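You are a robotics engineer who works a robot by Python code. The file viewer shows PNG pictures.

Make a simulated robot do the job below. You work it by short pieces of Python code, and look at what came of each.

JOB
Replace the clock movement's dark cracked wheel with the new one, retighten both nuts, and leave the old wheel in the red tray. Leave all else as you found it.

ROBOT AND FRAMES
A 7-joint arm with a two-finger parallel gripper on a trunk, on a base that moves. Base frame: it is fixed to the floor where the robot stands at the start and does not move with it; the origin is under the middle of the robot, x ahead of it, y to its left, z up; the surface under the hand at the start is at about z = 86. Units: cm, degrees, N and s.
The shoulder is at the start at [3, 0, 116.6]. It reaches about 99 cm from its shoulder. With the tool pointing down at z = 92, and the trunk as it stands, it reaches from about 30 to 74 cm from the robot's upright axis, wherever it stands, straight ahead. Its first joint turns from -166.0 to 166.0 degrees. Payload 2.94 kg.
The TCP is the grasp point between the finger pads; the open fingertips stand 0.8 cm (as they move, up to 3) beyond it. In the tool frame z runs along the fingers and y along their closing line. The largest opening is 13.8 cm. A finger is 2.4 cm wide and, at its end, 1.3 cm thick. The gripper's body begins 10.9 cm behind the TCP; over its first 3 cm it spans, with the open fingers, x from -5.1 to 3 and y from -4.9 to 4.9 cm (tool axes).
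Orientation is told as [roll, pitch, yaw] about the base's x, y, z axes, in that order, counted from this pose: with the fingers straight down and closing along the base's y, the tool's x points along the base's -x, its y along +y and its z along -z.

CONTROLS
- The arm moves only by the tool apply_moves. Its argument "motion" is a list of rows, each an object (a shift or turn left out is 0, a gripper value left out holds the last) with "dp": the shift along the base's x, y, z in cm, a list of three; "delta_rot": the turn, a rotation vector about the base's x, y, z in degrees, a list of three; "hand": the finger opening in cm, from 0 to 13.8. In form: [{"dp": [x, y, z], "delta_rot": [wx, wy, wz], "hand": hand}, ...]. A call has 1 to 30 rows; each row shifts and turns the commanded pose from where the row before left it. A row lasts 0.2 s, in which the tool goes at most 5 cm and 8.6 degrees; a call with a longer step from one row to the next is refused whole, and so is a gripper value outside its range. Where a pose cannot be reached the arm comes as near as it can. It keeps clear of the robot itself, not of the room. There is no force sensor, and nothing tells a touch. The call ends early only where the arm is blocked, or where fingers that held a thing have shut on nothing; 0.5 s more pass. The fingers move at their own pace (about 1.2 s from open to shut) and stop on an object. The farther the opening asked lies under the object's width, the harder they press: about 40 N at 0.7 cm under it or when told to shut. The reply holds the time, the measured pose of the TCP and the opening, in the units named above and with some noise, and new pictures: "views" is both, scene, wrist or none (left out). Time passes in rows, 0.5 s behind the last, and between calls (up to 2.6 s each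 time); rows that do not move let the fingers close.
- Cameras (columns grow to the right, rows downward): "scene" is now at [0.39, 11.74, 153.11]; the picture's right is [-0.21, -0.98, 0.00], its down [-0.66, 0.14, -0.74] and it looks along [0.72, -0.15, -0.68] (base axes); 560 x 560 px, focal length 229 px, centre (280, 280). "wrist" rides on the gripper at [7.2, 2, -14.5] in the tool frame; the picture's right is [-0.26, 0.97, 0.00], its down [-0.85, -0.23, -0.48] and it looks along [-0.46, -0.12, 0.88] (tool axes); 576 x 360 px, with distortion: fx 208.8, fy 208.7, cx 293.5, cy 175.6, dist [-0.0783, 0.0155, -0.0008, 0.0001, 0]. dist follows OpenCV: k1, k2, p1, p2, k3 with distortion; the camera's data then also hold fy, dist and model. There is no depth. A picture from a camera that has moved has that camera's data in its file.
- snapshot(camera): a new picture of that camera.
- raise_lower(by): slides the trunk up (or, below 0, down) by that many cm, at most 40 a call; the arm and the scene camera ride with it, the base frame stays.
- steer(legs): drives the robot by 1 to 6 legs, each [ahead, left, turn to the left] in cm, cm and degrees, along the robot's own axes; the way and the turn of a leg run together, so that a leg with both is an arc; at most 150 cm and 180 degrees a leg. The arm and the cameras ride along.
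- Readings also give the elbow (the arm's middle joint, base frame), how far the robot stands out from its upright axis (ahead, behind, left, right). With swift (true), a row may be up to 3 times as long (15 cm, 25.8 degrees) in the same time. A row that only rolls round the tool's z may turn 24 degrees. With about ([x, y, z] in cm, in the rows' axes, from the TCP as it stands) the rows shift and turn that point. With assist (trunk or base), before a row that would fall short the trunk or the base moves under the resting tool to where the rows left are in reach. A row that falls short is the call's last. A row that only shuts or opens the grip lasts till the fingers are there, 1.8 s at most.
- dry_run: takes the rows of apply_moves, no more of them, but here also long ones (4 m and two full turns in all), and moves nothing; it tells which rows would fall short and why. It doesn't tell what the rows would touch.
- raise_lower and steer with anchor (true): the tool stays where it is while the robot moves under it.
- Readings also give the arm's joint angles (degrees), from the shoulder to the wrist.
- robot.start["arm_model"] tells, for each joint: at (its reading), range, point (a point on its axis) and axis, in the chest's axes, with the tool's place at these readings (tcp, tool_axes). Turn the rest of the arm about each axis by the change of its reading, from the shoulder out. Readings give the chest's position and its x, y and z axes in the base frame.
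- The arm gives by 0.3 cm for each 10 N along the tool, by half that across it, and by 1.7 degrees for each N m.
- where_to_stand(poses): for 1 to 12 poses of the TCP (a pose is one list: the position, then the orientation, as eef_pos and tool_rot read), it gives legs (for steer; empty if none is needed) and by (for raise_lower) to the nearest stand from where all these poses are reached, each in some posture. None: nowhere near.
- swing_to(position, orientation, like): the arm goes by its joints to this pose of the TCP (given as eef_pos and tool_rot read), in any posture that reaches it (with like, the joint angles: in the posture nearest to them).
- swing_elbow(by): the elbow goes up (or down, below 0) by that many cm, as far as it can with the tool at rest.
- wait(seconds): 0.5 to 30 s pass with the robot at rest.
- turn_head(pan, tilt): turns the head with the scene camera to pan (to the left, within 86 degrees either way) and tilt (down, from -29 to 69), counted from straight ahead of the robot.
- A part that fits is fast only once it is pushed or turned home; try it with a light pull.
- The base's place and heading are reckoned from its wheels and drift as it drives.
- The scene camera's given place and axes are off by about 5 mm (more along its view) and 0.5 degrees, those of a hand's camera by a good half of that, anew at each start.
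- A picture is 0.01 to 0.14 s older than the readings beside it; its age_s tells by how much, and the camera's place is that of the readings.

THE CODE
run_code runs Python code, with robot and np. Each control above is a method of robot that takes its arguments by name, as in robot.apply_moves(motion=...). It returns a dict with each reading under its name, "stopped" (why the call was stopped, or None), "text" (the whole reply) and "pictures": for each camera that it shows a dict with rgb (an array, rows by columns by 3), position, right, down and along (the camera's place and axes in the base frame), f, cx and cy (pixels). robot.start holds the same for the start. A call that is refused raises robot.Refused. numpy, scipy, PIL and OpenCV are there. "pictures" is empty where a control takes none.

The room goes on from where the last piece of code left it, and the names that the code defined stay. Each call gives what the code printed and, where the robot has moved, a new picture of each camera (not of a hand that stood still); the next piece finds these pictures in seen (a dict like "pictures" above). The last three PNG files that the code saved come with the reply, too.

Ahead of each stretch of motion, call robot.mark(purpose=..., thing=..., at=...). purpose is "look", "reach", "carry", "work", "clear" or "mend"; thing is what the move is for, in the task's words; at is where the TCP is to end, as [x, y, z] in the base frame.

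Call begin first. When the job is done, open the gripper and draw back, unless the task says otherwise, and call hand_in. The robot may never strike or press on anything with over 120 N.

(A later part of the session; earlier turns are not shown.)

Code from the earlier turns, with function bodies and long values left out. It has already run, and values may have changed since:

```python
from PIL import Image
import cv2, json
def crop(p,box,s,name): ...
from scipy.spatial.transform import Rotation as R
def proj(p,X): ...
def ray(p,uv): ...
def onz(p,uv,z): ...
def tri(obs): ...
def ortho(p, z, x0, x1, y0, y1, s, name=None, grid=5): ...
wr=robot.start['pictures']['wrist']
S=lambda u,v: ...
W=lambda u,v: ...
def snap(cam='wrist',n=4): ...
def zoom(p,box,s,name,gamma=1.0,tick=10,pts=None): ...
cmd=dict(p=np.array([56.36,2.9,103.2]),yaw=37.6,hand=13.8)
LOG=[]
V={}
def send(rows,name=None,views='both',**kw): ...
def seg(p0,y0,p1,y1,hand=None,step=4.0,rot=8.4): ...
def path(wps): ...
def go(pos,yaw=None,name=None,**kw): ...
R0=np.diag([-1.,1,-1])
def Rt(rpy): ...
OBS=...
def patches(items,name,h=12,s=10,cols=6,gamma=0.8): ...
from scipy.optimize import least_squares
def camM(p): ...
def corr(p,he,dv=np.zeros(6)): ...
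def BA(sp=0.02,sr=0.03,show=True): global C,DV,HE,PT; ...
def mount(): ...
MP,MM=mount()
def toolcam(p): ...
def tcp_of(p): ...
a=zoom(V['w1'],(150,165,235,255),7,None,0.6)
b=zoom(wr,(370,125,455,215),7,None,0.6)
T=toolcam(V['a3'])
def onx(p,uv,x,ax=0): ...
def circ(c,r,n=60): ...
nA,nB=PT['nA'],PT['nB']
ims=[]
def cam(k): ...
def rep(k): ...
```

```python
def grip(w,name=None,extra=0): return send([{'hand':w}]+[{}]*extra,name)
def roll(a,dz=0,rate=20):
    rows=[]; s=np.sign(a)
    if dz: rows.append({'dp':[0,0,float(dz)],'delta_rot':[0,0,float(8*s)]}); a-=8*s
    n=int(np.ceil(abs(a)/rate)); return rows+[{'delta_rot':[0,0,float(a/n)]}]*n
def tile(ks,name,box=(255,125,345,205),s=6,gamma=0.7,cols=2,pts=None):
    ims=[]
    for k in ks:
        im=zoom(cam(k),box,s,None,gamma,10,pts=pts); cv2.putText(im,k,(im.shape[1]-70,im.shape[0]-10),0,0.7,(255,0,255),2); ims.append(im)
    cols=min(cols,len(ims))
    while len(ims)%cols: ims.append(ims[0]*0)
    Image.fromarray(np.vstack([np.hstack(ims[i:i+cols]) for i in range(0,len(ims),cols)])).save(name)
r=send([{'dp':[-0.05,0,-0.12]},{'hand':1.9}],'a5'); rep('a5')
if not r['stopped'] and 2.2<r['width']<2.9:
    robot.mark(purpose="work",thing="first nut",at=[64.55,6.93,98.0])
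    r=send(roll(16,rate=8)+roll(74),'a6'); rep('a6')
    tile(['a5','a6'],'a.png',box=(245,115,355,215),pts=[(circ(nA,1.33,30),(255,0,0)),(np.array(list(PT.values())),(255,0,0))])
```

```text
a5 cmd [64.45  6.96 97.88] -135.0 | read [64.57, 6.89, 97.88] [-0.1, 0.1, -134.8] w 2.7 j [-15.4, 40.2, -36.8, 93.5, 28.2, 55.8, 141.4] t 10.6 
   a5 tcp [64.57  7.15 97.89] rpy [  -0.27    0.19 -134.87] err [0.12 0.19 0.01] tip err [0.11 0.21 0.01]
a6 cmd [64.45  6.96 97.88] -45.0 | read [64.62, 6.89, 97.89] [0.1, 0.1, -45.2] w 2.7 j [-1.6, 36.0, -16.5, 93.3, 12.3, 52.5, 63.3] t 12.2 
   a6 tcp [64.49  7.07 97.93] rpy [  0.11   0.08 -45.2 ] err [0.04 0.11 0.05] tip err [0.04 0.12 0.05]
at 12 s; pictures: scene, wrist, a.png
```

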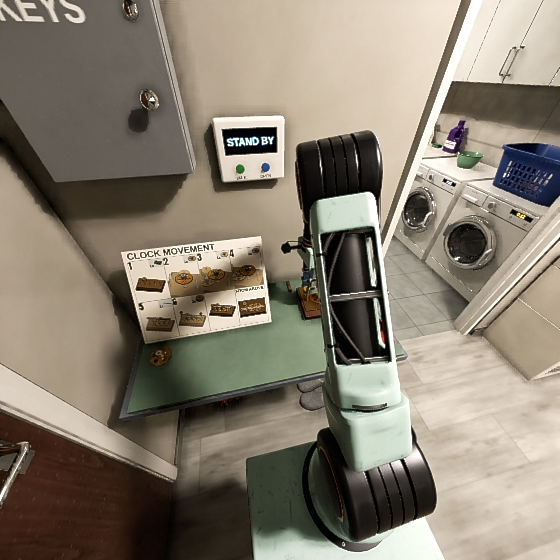

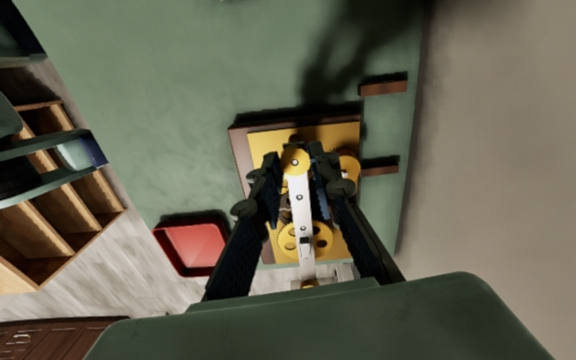

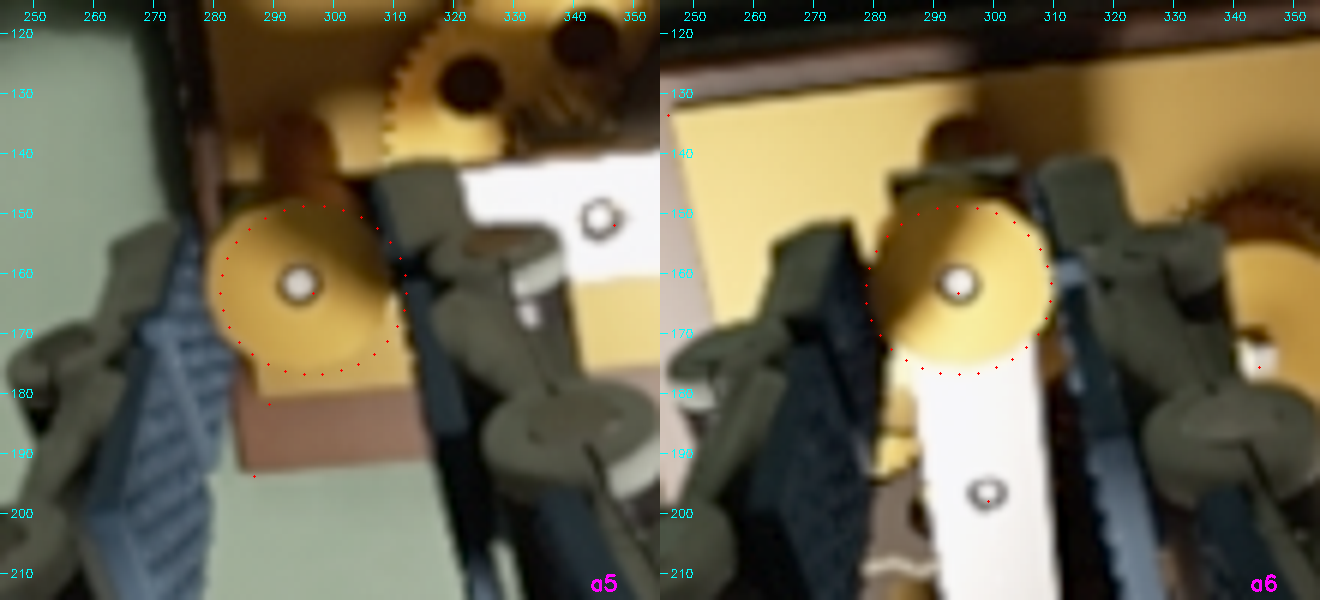

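```python
print(LOG[-1]['r']['text'])
r=send(roll(130,0.05),'a7'); rep('a7')
if not r['stopped']:
    r=send(roll(130,0.06),'a8'); rep('a8'); print(r['text'])
tile(['a5','a6','a7','a8'],'a.png',box=(270,140,320,185),s=12)
```

```text
clock: 12.2
eef_pos: [64.62, 6.89, 97.89]
tool_rot: [0.1, 0.1, -45.2]
width: 2.7
joint angles: [-1.6, 36.0, -16.5, 93.3, 12.3, 52.5, 63.3]
elbow: [36.56, -3.15, 143.81]
joints allow a turn about the tool's z of: [140.0, -290.0]
trunk travel left (down, up): [-38.6, 6.7]
robot x, y, heading: [15.24, -19.13, 37.6]
stands out: [60.3, 28.3, 28.3, 28.3]
chest position: [15.01, -19.15, 116.63]
chest axes: [[0.7913, 0.6114, 0.0001], [-0.6114, 0.7913, -0.0002], [-0.0002, 0.0001, 1.0]]
head pan, tilt: [-11.9, 42.6]
a7 cmd [64.45  6.96 97.93] 85.0 | read [64.44, 7.12, 97.98] [0.0, -0.2, 85.5] w 2.65 j [20.0, 35.5, 13.4, 93.5, -9.6, 52.0, -50.9] t 14.4 
   a7 tcp [64.57  7.05 98.14] rpy [-0.17 -0.14 85.44] err [0.12 0.09 0.21] tip err [0.12 0.1  0.21]
a8 cmd [64.45  6.96 97.99] 215.0 | read [64.46, 7.05, 98.11] [-0.2, 0.3, -144.9] w 2.65 j [40.0, 41.9, 42.6, 93.8, -32.3, 56.9, -164.1] t 16.3 
   a8 tcp [64.54  6.97 97.99] rpy [  -0.12    0.37 -145.1 ] err [0.09 0.01 0.  ] tip err [0.1  0.03 0.  ]
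clock: 16.3
eef_pos: [64.46, 7.05, 98.11]
tool_rot: [-0.2, 0.3, -144.9]
width: 2.65
joint angles: [40.0, 41.9, 42.6, 93.8, -32.3, 56.9, -164.1]
elbow: [43.37, -16.26, 141.56]
joints allow a turn about the tool's z of: [360.0, -30.0]
trunk travel left (down, up): [-38.6, 6.7]
robot x, y, heading: [15.24, -19.13, 37.6]
stands out: [64.7, 28.3, 28.3, 28.3]
chest position: [15.04, -19.13, 116.63]
chest axes: [[0.7913, 0.6114, -0.0003], [-0.6114, 0.7913, -0.0002], [0.0001, 0.0004, 1.0]]
head pan, tilt: [-11.9, 42.6]
at 16 s; pictures: scene, wrist, a.png
```

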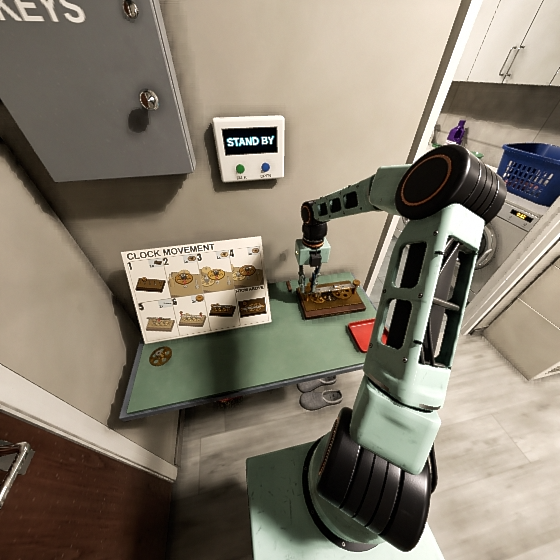

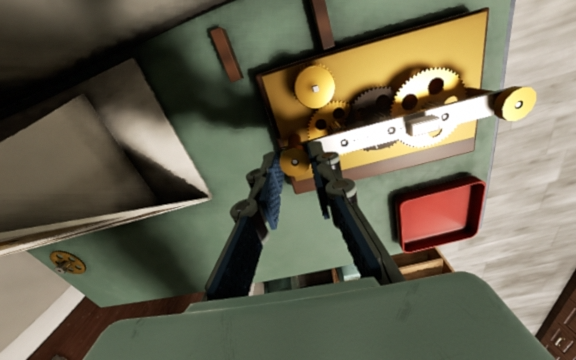

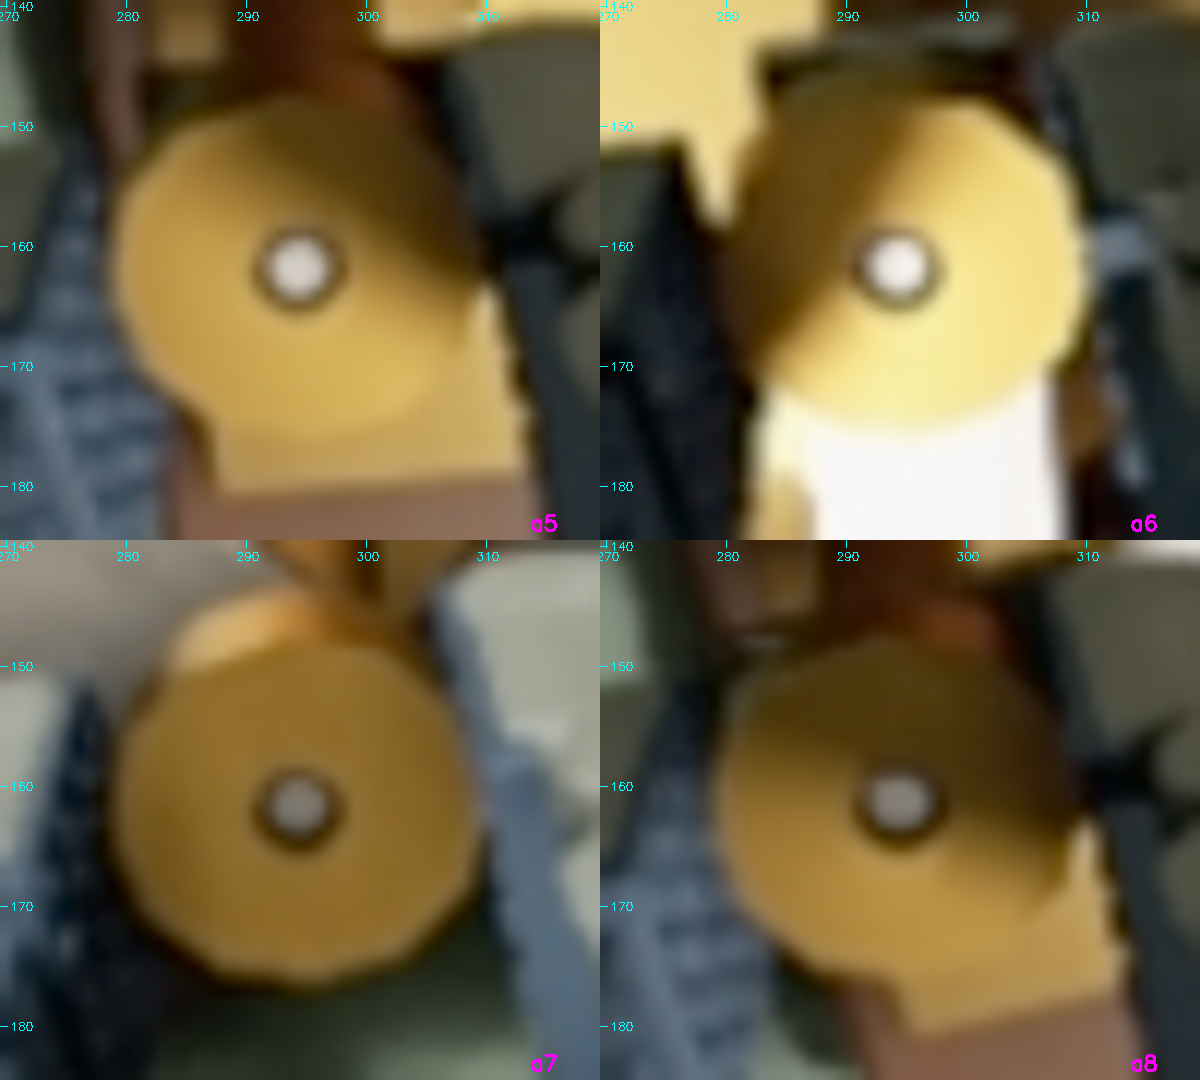

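```python
s2=snap('scene')
r=send([{'dp':[0,0,0.25]}],'a9'); rep('a9')
def track(k0,k1,uvs,guess=None,win=15):
    g=[cv2.cvtColor(V[k]['rgb'],cv2.COLOR_RGB2GRAY) for k in (k0,k1)]
    p0=np.array(uvs,np.float32).reshape(-1,1,2)
    p1,st,er=cv2.calcOpticalFlowPyrLK(g[0],g[1],p0,None,winSize=(win,win),maxLevel=1,criteria=(3,50,0.001))
    return p1.reshape(-1,2)
def shift(k0,k1,ls=None):
    c=cam(k0); ls=ls or ['p1','p2','p3','nB','bar','gBL','gBR','cFR']
    X=np.array([PT[l] for l in ls]); u0=proj(c,X); u1=track(k0,k1,u0)
    s=least_squares(lambda x:np.r_[(proj(corr(c,np.zeros(6),x),X)-u1).ravel()/0.1,x[3:]/0.3],np.zeros(6),loss='soft_l1')
    tip=tcp_of(V[k0])[0]-[0,0,2.2]
    print('tip moved',s.x[:3]+np.cross(np.radians(s.x[3:]),tip-c['position']),'rot',s.x[3:],'res',np.round(s.fun[:-3]*.1,2))
shift('a8','a9')
tile(['a8','a9'],'a.png',box=(270,140,320,185),s=12)
zoom(s2,(285,255,375,330),12,'b.png',0.7)
```

```text
a9 cmd [64.45  6.96 98.24] 215.0 | read [64.46, 7.05, 98.12] [-0.2, 0.3, -144.9] w 2.65 j [40.0, 41.8, 42.6, 93.9, -32.3, 56.9, -164.2] t 16.6 
   a9 tcp [64.55  6.97 97.99] rpy [  -0.1     0.38 -145.04] err [ 0.1   0.01 -0.25] tip err [ 0.11  0.03 -0.25]
tip moved [ 0. -0.  0.] rot [ 0.01 -0.02  0.1 ] res [-0.03  0.02 -0.06 -0.06  0.04 -0.03 -0.01  0.01  0.13  0.02 -0.04  0.02
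  0.01 -0.01 -0.    0.02]
at 17 s; pictures: scene, wrist, a.png, b.png
```

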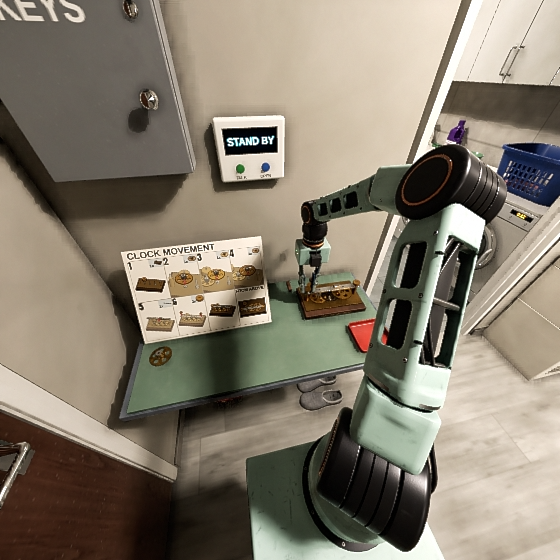

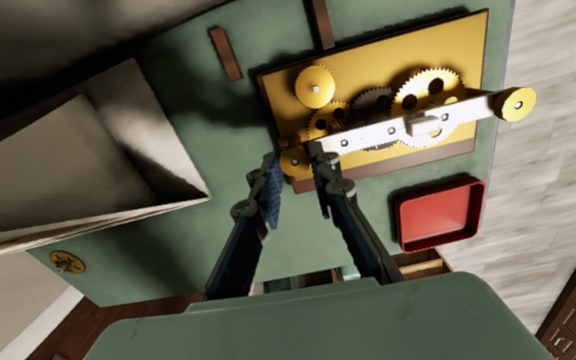

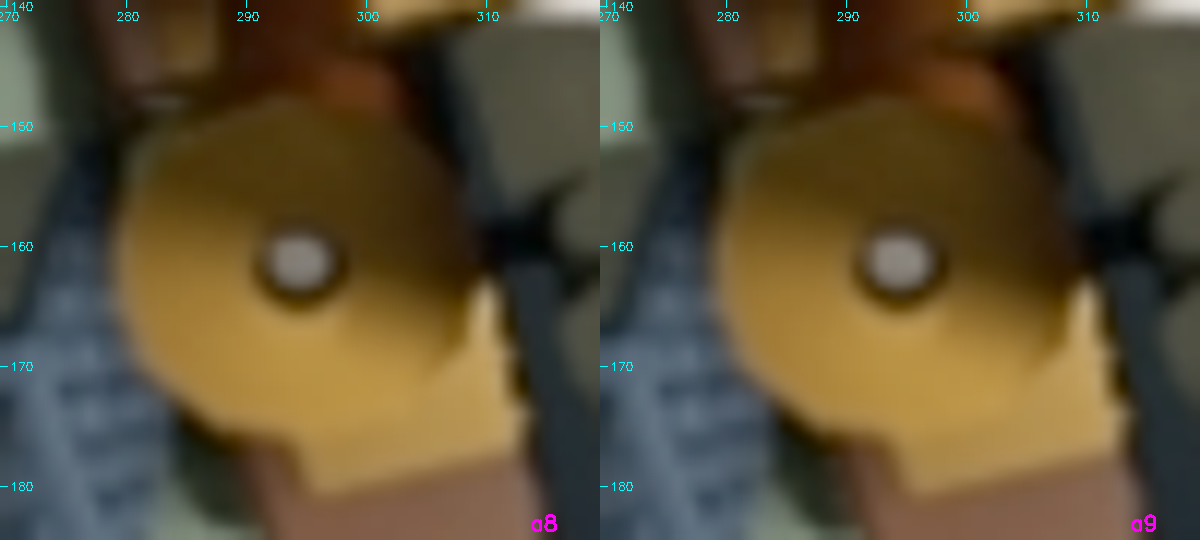

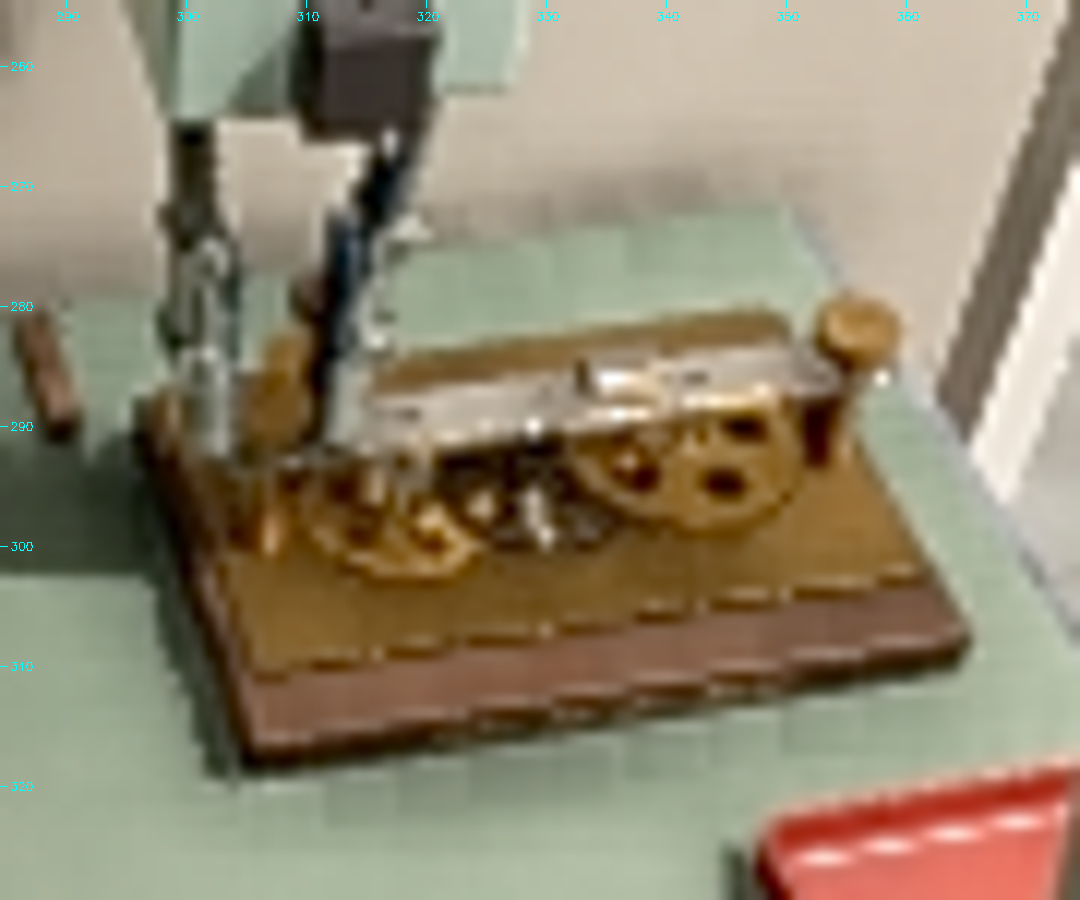

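```python
def resnap(name,n=4):
    p=snap('wrist',n); p['e']=LOG[-1]; V[name]=p; return p
resnap('a9b'); rep('a9b'); shift('a8','a9b')
it=[]
for k,ls in [('a4',['nA','p2','p3','nB','bar','gFL','gBL','gBR','cFL','cFR']),('a6',['p1','p2','p3','gFL','cFL','gBL']),('a7',['p1','p2','p3','nB','gFL','gBL','gFR','cFL','cFR']),('a8',['p1','p2','p3','nB','bar','gFL','gBL','gBR','cFL','cFR'])]:
    for l in ls: it.append((k,l,tuple(np.round(proj(cam(k),PT[l]),1))))
patches(it[:20],'a.png',cols=5); patches(it[20:],'b.png',cols=5)
zoom(V['a7'],(120,20,380,250),4.5,'c.png',0.7)
```

```text
a9b tcp [64.55  6.97 97.99] rpy [  -0.1     0.38 -145.04] err [ 0.1   0.01 -0.25] tip err [ 0.11  0.03 -0.25]
tip moved [ 0. -0. -0.] rot [-0.   -0.02  0.1 ] res [-0.03  0.03 -0.06 -0.05  0.04 -0.04 -0.02  0.01  0.17  0.02 -0.04  0.01
  0.   -0.02  0.01  0.03]
at 17 s; pictures: a.png, b.png, c.png
```

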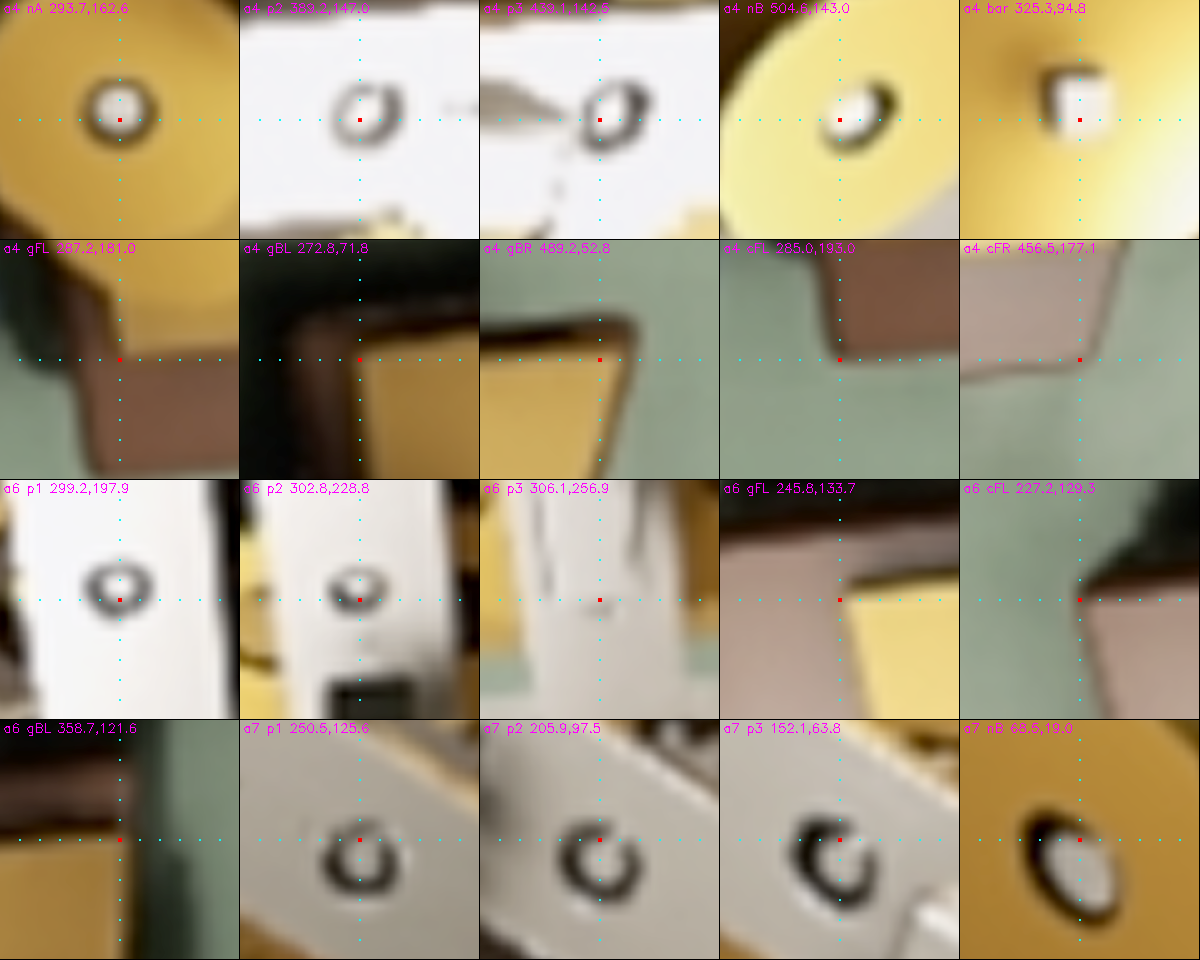

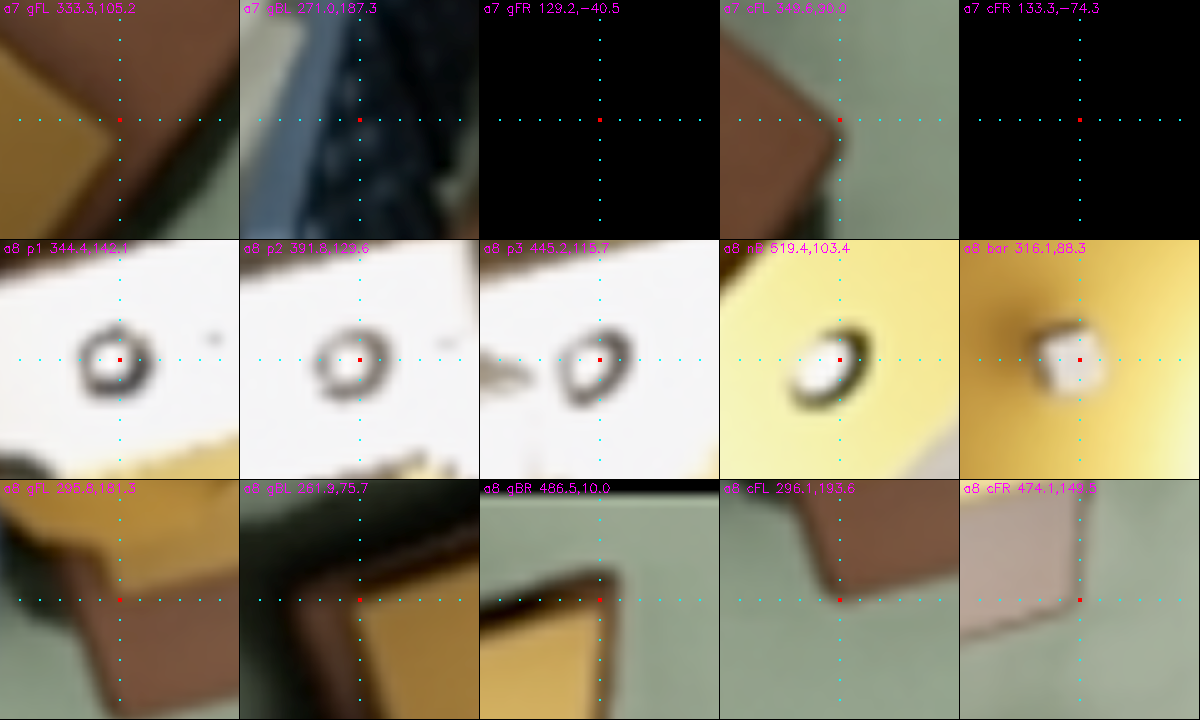

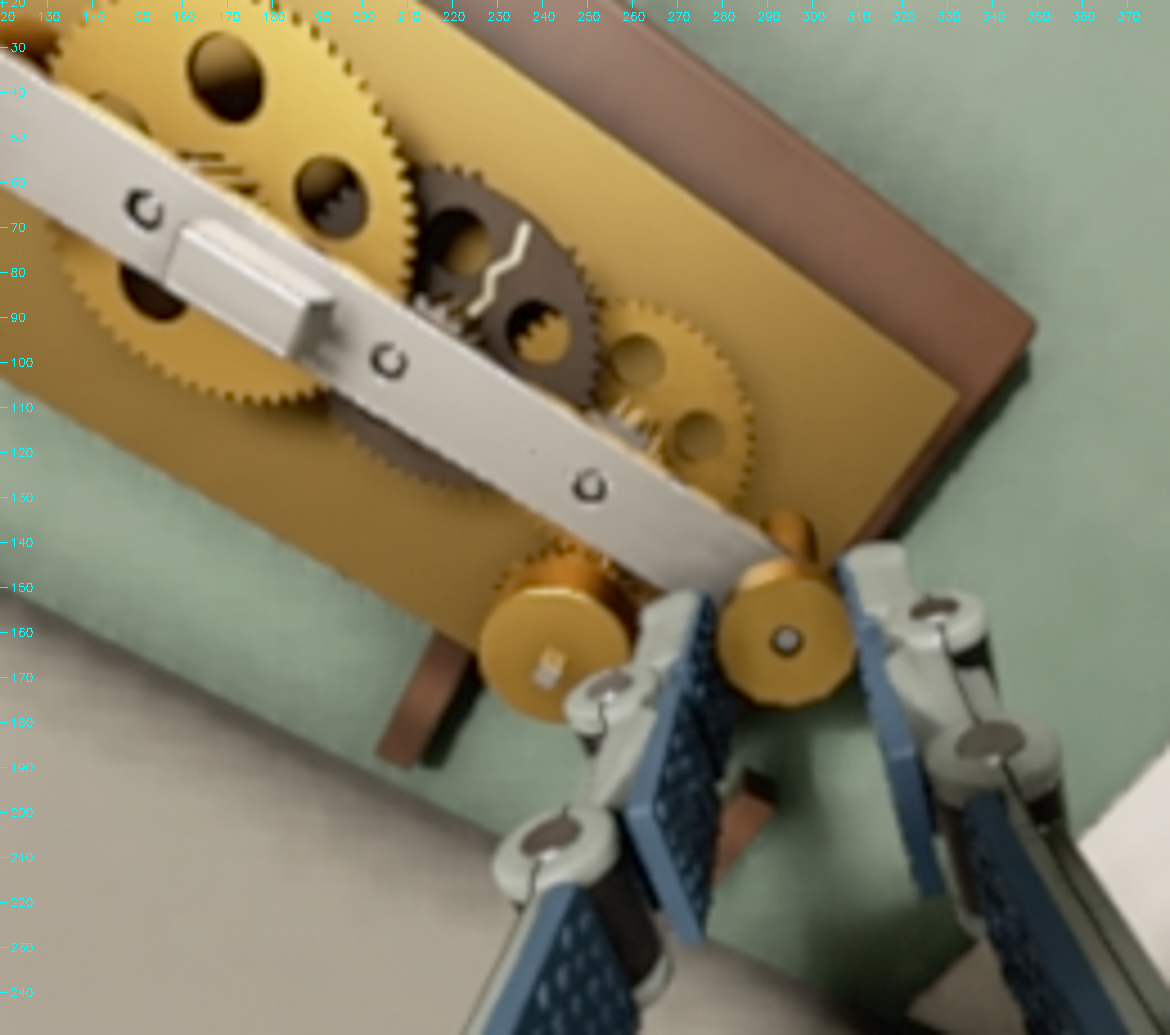

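```python
OBS['a4']=dict(nA=(293.7,161.9),p2=(391,146.6),p3=(440.6,142.2),nB=(506.5,142.7),bar=(325.7,93.5),gFL=(287.4,180.7),gBL=(272.5,70.3),gBR=(491.6,50),cFL=(284.3,193.3),cFR=(457.4,177.4))
OBS['a6']=dict(p1=(299.1,196.9),p2=(302.5,227.9),gFL=(246.4,133.1),cFL=(227,129),gBL=(358.9,120.8))
OBS['a7']=dict(p1=(250.6,127.5),p2=(206,99.7),p3=(151.6,66.1),nB=(67.6,21.8),gFL=(333,107.4),cFL=(350.2,92))
OBS['a8']=dict(p1=(344,142.6),p2=(391,130.1),p3=(444.7,116.4),nB=(518.5,104.2),bar=(315.5,88.6),gFL=(295.3,181.3),gBL=(261.3,76),gBR=(487.2,10),cFL=(295.4,194),cFR=(473.6,150.4))
for k in ['a9b']: V.pop(k)
MP,MM=mount()
def BA(sp=0.07,sr=0.1,show=True):
    global HE,DV,PT,C
    ks=[k for k in OBS if OBS[k]]; ls=sorted({l for k in ks for l in OBS[k] if sum(l in OBS[j] for j in ks)>1})
    X0=[tri([(V[k],OBS[k][l]) for k in ks if l in OBS[k]])[0] for l in ls]
    x0=np.r_[np.zeros(6),np.zeros(6*len(ks)),np.ravel(X0)]
    d0={k:(np.array(V[k]['e']['r']['eef_pos'])-tcp_of(V[k])[0])/2 for k in V}
    def un(x): return x[:6],dict(zip(ks,x[6:6+6*len(ks)].reshape(-1,6))),dict(zip(ls,x[6+6*len(ks):].reshape(-1,3)))
    def f(x):
        he,dv,P=un(x); o=[he[:3]/0.25,he[3:]/0.3]
        for k in ks:
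            q=corr(V[k],he,dv[k]); o+=[(dv[k][:3]-d0[k])/(sp*.7),dv[k][3:]/sr]
            for l,uv in OBS[k].items():
                if l in P: o.append((proj(q,P[l])-uv)/(0.5 if l[0] in 'cg' else 0.2))
        return np.concatenate(o)
    s=least_squares(f,x0); HE,DV,PT=un(s.x); sd=np.sqrt(np.diag(np.linalg.inv(s.jac.T@s.jac))); hs,_,ps=un(sd)
    C={k:corr(V[k],HE,DV.get(k,np.r_[d0[k],0,0,0])) for k in V}
    print('chi2',2*s.cost,'dof',len(s.fun)-len(x0),'HE',HE,'+-',hs)
    for l in ls: print(l,PT[l],ps[l],{k:tuple(np.round(proj(C[k],PT[l])-OBS[k][l],1).tolist()) for k in ks if l in OBS[k]} if show else '')
    for k in ks:
        t=tcp_of(V[k])[0]+DV[k][:3]; print(k,'dv',DV[k],'true-read',t-V[k]['e']['r']['eef_pos'],'true-cmd',t-V[k]['e']['cp'])
BA(show=False)
r=send([{'dp':[0.04,0,-0.22],'hand':3.7},{}]+roll(-360,rate=24)+[{},{'hand':1.9}],'b1')
if not r['stopped'] and 2.4<r['width']<2.9:
    r=send(roll(180,0.12)+roll(180,0.15),'b2'); rep('b2')
    tile(['a8','b1','b2'],'a.png',box=(270,140,320,185),s=9,cols=3)
```

```text
chi2 67.59751074429093 dof 96 HE [-0.1  -0.14 -0.07 -0.3   0.03 -0.01] +- [0.05 0.14 0.22 0.11 0.14 0.23]
bar [70.47  7.25 93.33] [0.06 0.04 0.31] 
cFL [57.48  4.29 89.68] [0.06 0.05 0.32] 
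cFR [ 70.8  -14.03  89.69] [0.12 0.17 0.33] 
gBL [69.57 12.31 90.09] [0.07 0.07 0.33] 
gBR [82.18 -5.05 90.17] [0.19 0.18 0.38] 
gFL [59.59  5.09 90.25] [0.05 0.04 0.32] 
gFR [ 72.16 -12.16  90.41] [0.13 0.17 0.33] 
nA [64.54  7.02 96.14] [0.03 0.03 0.29] 
nB [75.55 -8.13 96.16] [0.12 0.13 0.29] 
p1 [67.24  3.29 94.75] [0.04 0.04 0.29] 
p2 [69.74 -0.14 94.75] [0.06 0.06 0.29] 
p3 [72.52 -3.95 94.76] [0.09 0.1  0.3 ] 
w1 dv [ 0.03  0.02  0.01 -0.01 -0.01  0.03] true-read [-0.    0.   -0.04] true-cmd [-0.    0.    0.05]
a1 dv [ 0.01  0.02  0.02  0.04 -0.03 -0.  ] true-read [0.02 0.02 0.01] true-cmd [ 0.04 -0.02  0.07]
a2 dv [ 0.02  0.1  -0.02 -0.03 -0.02 -0.06] true-read [-0.01 -0.1   0.05] true-cmd [-0.   -0.01  0.09]
a3 dv [-0.02  0.06  0.04  0.02  0.01 -0.01] true-read [-0.04  0.    0.04] true-cmd [ 0.06 -0.05 -0.06]
a4 dv [-0.11  0.04 -0.1  -0.01  0.05  0.01] true-read [-0.02 -0.07 -0.09] true-cmd [ 0.08 -0.    0.05]
a6 dv [ 0.06 -0.04  0.04  0.01 -0.02  0.03] true-read [-0.04  0.1   0.08] true-cmd [0.13 0.03 0.09]
a7 dv [-0.05 -0.04 -0.08 -0.04 -0.01 -0.06] true-read [ 0.09 -0.06  0.08] true-cmd [0.08 0.1  0.13]
a8 dv [ 0.02  0.03  0.04  0.02 -0.01  0.05] true-read [ 0.05 -0.07 -0.07] true-cmd [0.06 0.02 0.05]
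b1 cmd [64.49  6.96 98.02] -145.0 | read [64.51, 7.0, 97.91] [-0.2, 0.3, -145.0] w 2.65 j [-17.7, 41.2, -40.2, 93.7, 31.1, 56.4, 149.6] t 21.6 
b2 cmd [64.49  6.96 98.29] 215.0 | read [64.6, 7.06, 98.12] [0.0, -0.1, -144.8] w 2.65 j [39.7, 42.1, 42.5, 93.3, -32.4, 57.6, -164.3] t 26.1 
   b2 tcp [64.58  6.96 97.95] rpy [   0.01   -0.05 -144.87] err [ 0.09  0.   -0.34] tip err [ 0.08 -0.   -0.34]
at 26 s; pictures: scene, wrist, a.png
```

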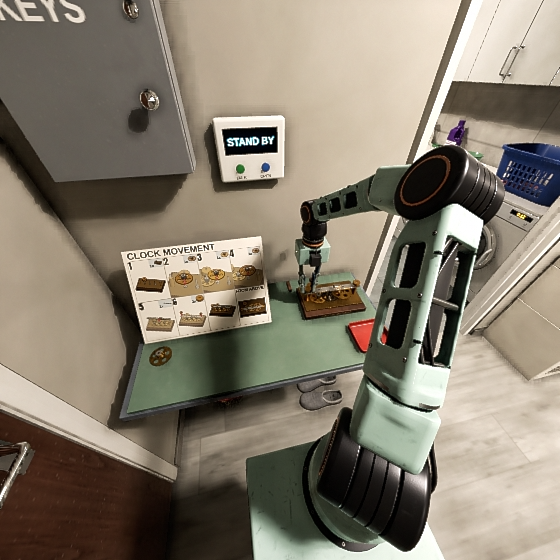

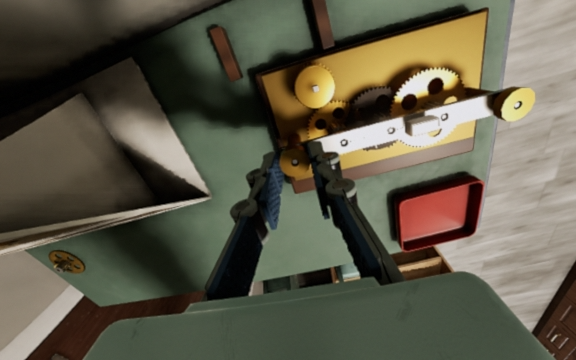

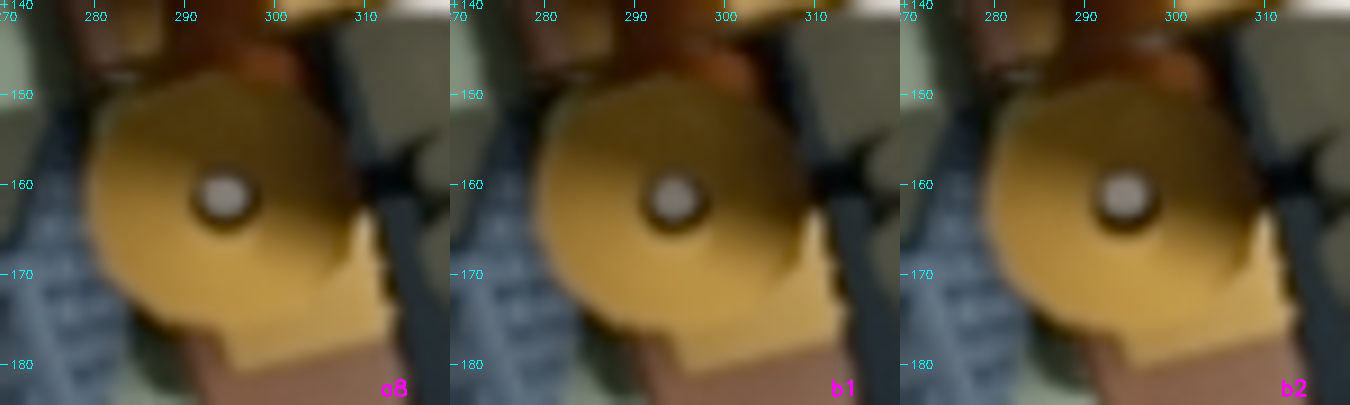

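```python
shift('a8','b1'); shift('b1','b2'); shift('a8','b2')
def pnp(k,obs,sr=0.15):
    c=cam(k); X=np.array([PT[l] for l in obs]); U=np.array(list(obs.values()))
    w=np.array([0.5 if l[0] in 'cg' else 0.2 for l in obs])[:,None]
    s=least_squares(lambda x:np.r_[((proj(corr(c,np.zeros(6),x),X)-U)/w).ravel(),x[:3]/0.2,x[3:]/sr],np.zeros(6))
    return s.x,corr(c,np.zeros(6),s.x),np.round(s.fun[:-6].reshape(-1,2)*w,1)
tile(['a5','a6','a7','a8','b1','b2'],'a.png',box=(284,152,305,173),s=20,cols=3,gamma=0.6)
tile(['a8','b2'],'b.png',box=(260,110,370,200),s=6,cols=2,gamma=0.5)
s3=snap('scene'); 
Image.fromarray(np.hstack([zoom(s2,(295,275,325,305),20,None,0.7),zoom(s3,(295,275,325,305),20,None,0.7)])).save('c.png')
```

```text
tip moved [-0.   -0.01 -0.08] rot [ 0.01  0.03 -0.01] res [-0.02  0.03  0.02  0.01  0.03 -0.03  0.01  0.06 -0.07 -0.01  0.05 -0.04
 -0.04  0.01  0.02 -0.05]
tip moved [ 0.   -0.02  0.06] rot [-0.44  0.13  0.15] res [-0.08  0.05 -0.06 -0.03 -0.04 -0.06  0.09 -0.07  0.47  0.06  0.03  0.02
  0.02 -0.03 -0.23  0.2 ]
tip moved [ 0.   -0.02 -0.02] rot [-0.41  0.18  0.13] res [-0.08  0.08 -0.09 -0.05 -0.01 -0.11  0.13  0.    0.33  0.08  0.06 -0.02
 -0.04 -0.08 -0.11  0.18]
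at 26 s; pictures: a.png, b.png, c.png
```

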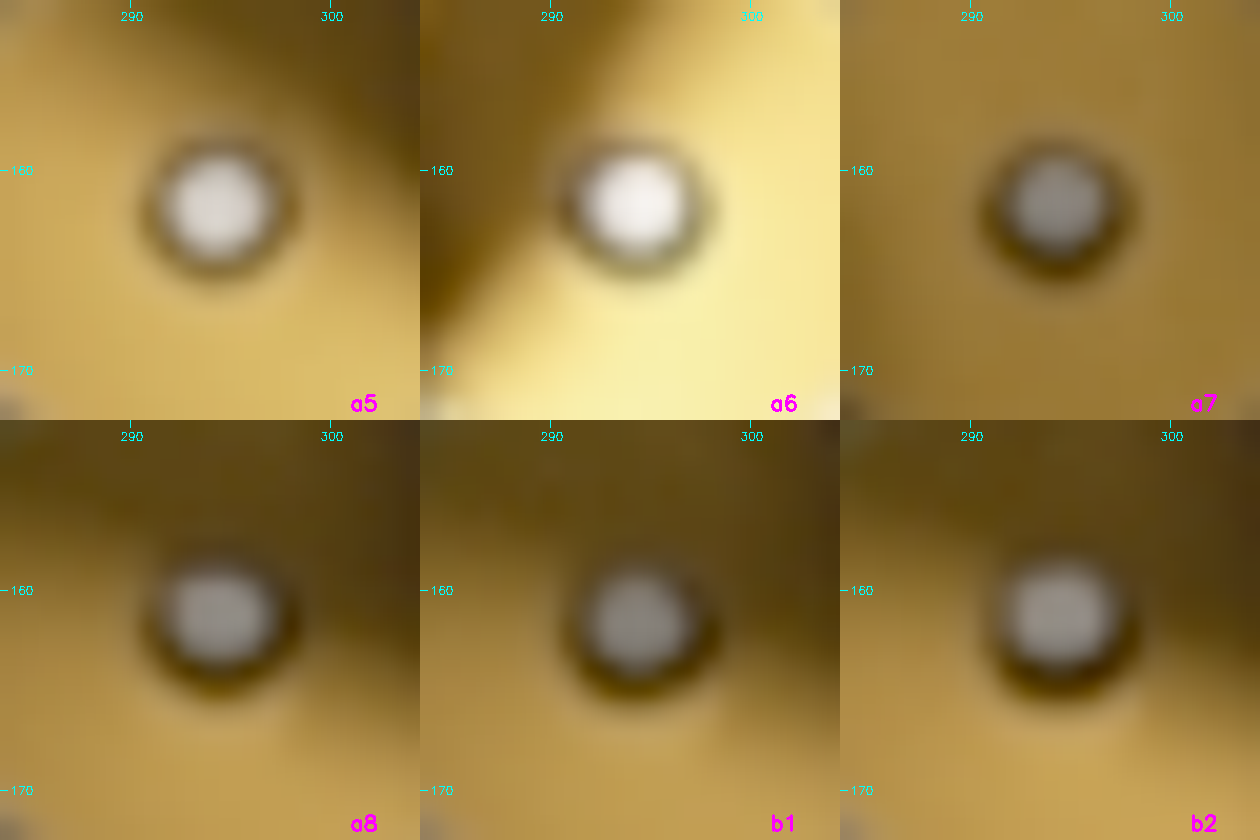

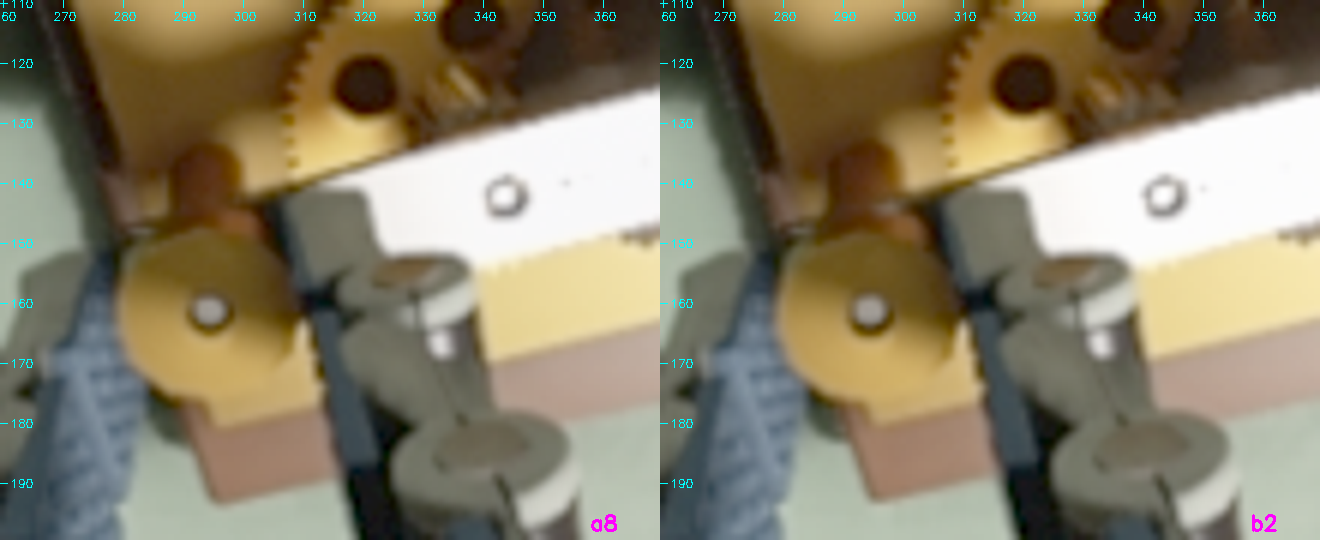

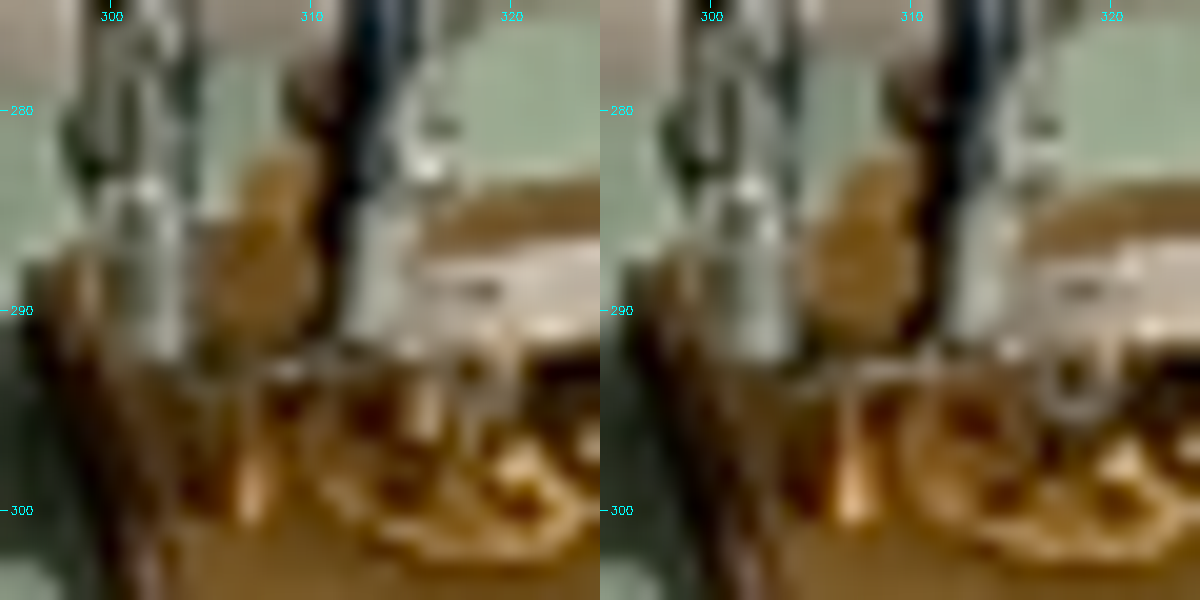

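```python
def shift(k0,k1,ls=None,X=None):
    c=cam(k0); ls=ls or ['p1','p2','p3','nB','bar','gBL','gBR','cFR']
    if X is None: X=np.array([PT[l] for l in ls])
    u0=proj(c,X); u1=track(k0,k1,u0)
    s=least_squares(lambda x:np.r_[(proj(corr(c,np.zeros(6),x),X)-u1).ravel()/0.1,x[3:]/0.3],np.zeros(6),loss='soft_l1')
    tip=tcp_of(V[k0])[0]-[0,0,2.2]; d=s.x[:3]+np.cross(np.radians(s.x[3:]),tip-c['position'])
    print('   tip moved',np.round(d,3),'rot',s.x[3:],'rms',np.round(np.std(s.fun[:-3]*.1),2)); return d
def unscrew_stroke(tag,z0,ls=None):
    r=send([{'dp':[0,0,float(z0-cmd['p'][2])],'hand':3.7},{}]+roll(-360,rate=24)+[{},{'hand':1.9}],tag+'s')
    if r['stopped'] or not 2.4<r['width']<2.9: return None
    r=send(roll(176,0.12,24)+roll(184,0.18,24),tag+'e')
    if r['stopped']: return None
    return shift(tag+'s',tag+'e',ls)
ks=['b2']
for i in (3,4):
    d=unscrew_stroke('A%d'%i,97.96+0.07*(i-1)); ks.append('A%de'%i)
    if d is None or d[2]>0.14: break
tile(ks,'a.png',box=(270,140,320,185),s=9,cols=3)
```

```text
A3s cmd [64.49  6.96 98.1 ] -145.0 | read [64.49, 7.03, 98.02] [-0.2, 0.0, -145.0] w 2.65 j [-17.7, 41.2, -40.2, 93.6, 30.8, 56.7, 149.7] t 31.0 
A3e cmd [64.49  6.96 98.4 ] 215.0 | read [64.5, 7.01, 98.12] [0.1, -0.3, -144.6] w 2.65 j [39.9, 42.1, 42.7, 93.3, -32.5, 57.9, -164.4] t 34.9 
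   tip moved [0.01 0.   0.13] rot [-0.33  0.11  0.33] rms 0.06
A4s cmd [64.49  6.96 98.17] -145.0 | read [64.42, 7.08, 98.12] [-0.2, 0.3, -144.8] w 2.65 j [-17.6, 40.9, -40.1, 93.6, 30.7, 56.6, 149.7] t 39.9 
A4e cmd [64.49  6.96 98.47] 215.0 | read [64.54, 6.92, 98.22] [-0.2, -0.1, -145.0] w 2.65 j [39.0, 41.5, 41.3, 93.2, -31.1, 57.5, -165.0] t 43.7 
   tip moved [0.   0.01 0.13] rot [-0.27  0.33 -0.25] rms 0.09
at 44 s; pictures: scene, wrist, a.png
```

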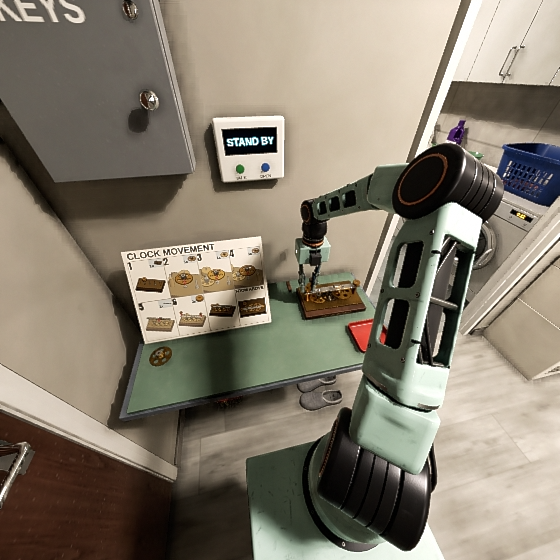

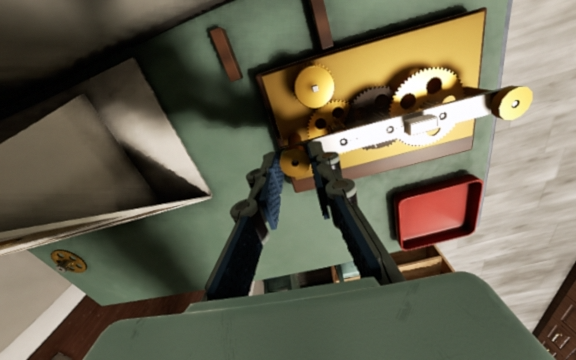

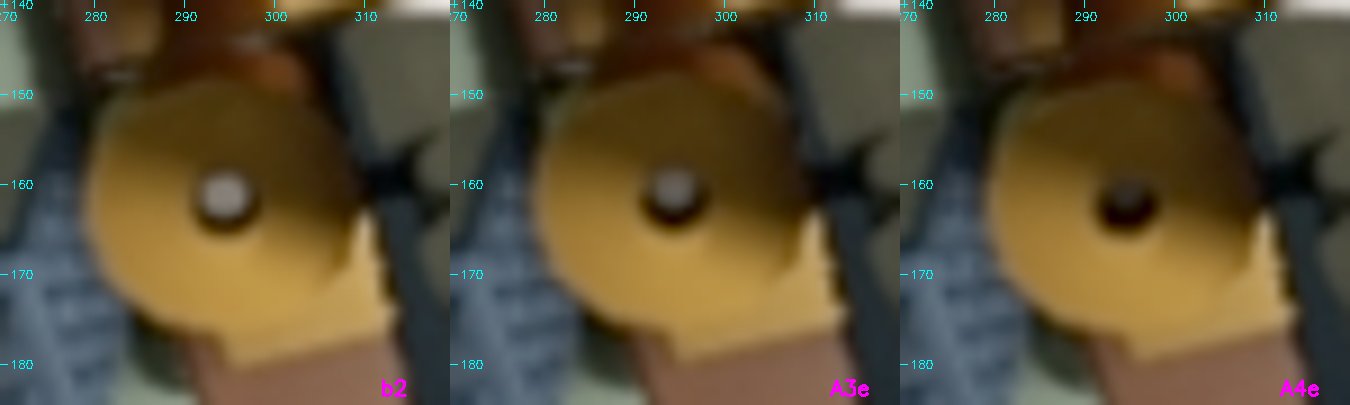

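```python
shift('a8','A3s');shift('a8','A3e');shift('a8','A4s');shift('a8','A4e')
r=send([{'dp':[0,0,0.2]},{}],'A4p'); shift('A4e','A4p')
tile(['A3s','A3e','A4s','A4e','A4p'],'a.png',box=(270,140,320,185),s=9,cols=3,gamma=0.5)
```

```text
tip moved [-0.05 -0.04 -0.02] rot [-0.15  0.22  0.  ] rms 0.06
   tip moved [-0.04 -0.03  0.11] rot [-0.5   0.36  0.31] rms 0.07
   tip moved [0.03 0.01 0.16] rot [-0.    0.    0.12] rms 0.05
   tip moved [0.03 0.02 0.28] rot [-0.31  0.35 -0.14] rms 0.06
A4p cmd [64.49  6.96 98.67] 215.0 | read [64.55, 6.92, 98.22] [-0.2, -0.1, -145.0] w 2.65 j [39.1, 41.4, 41.3, 93.2, -31.0, 57.5, -165.1] t 44.2 
   tip moved [-0.    0.01  0.01] rot [0.09 0.04 0.  ] rms 0.06
at 44 s; pictures: scene, wrist, a.png
```

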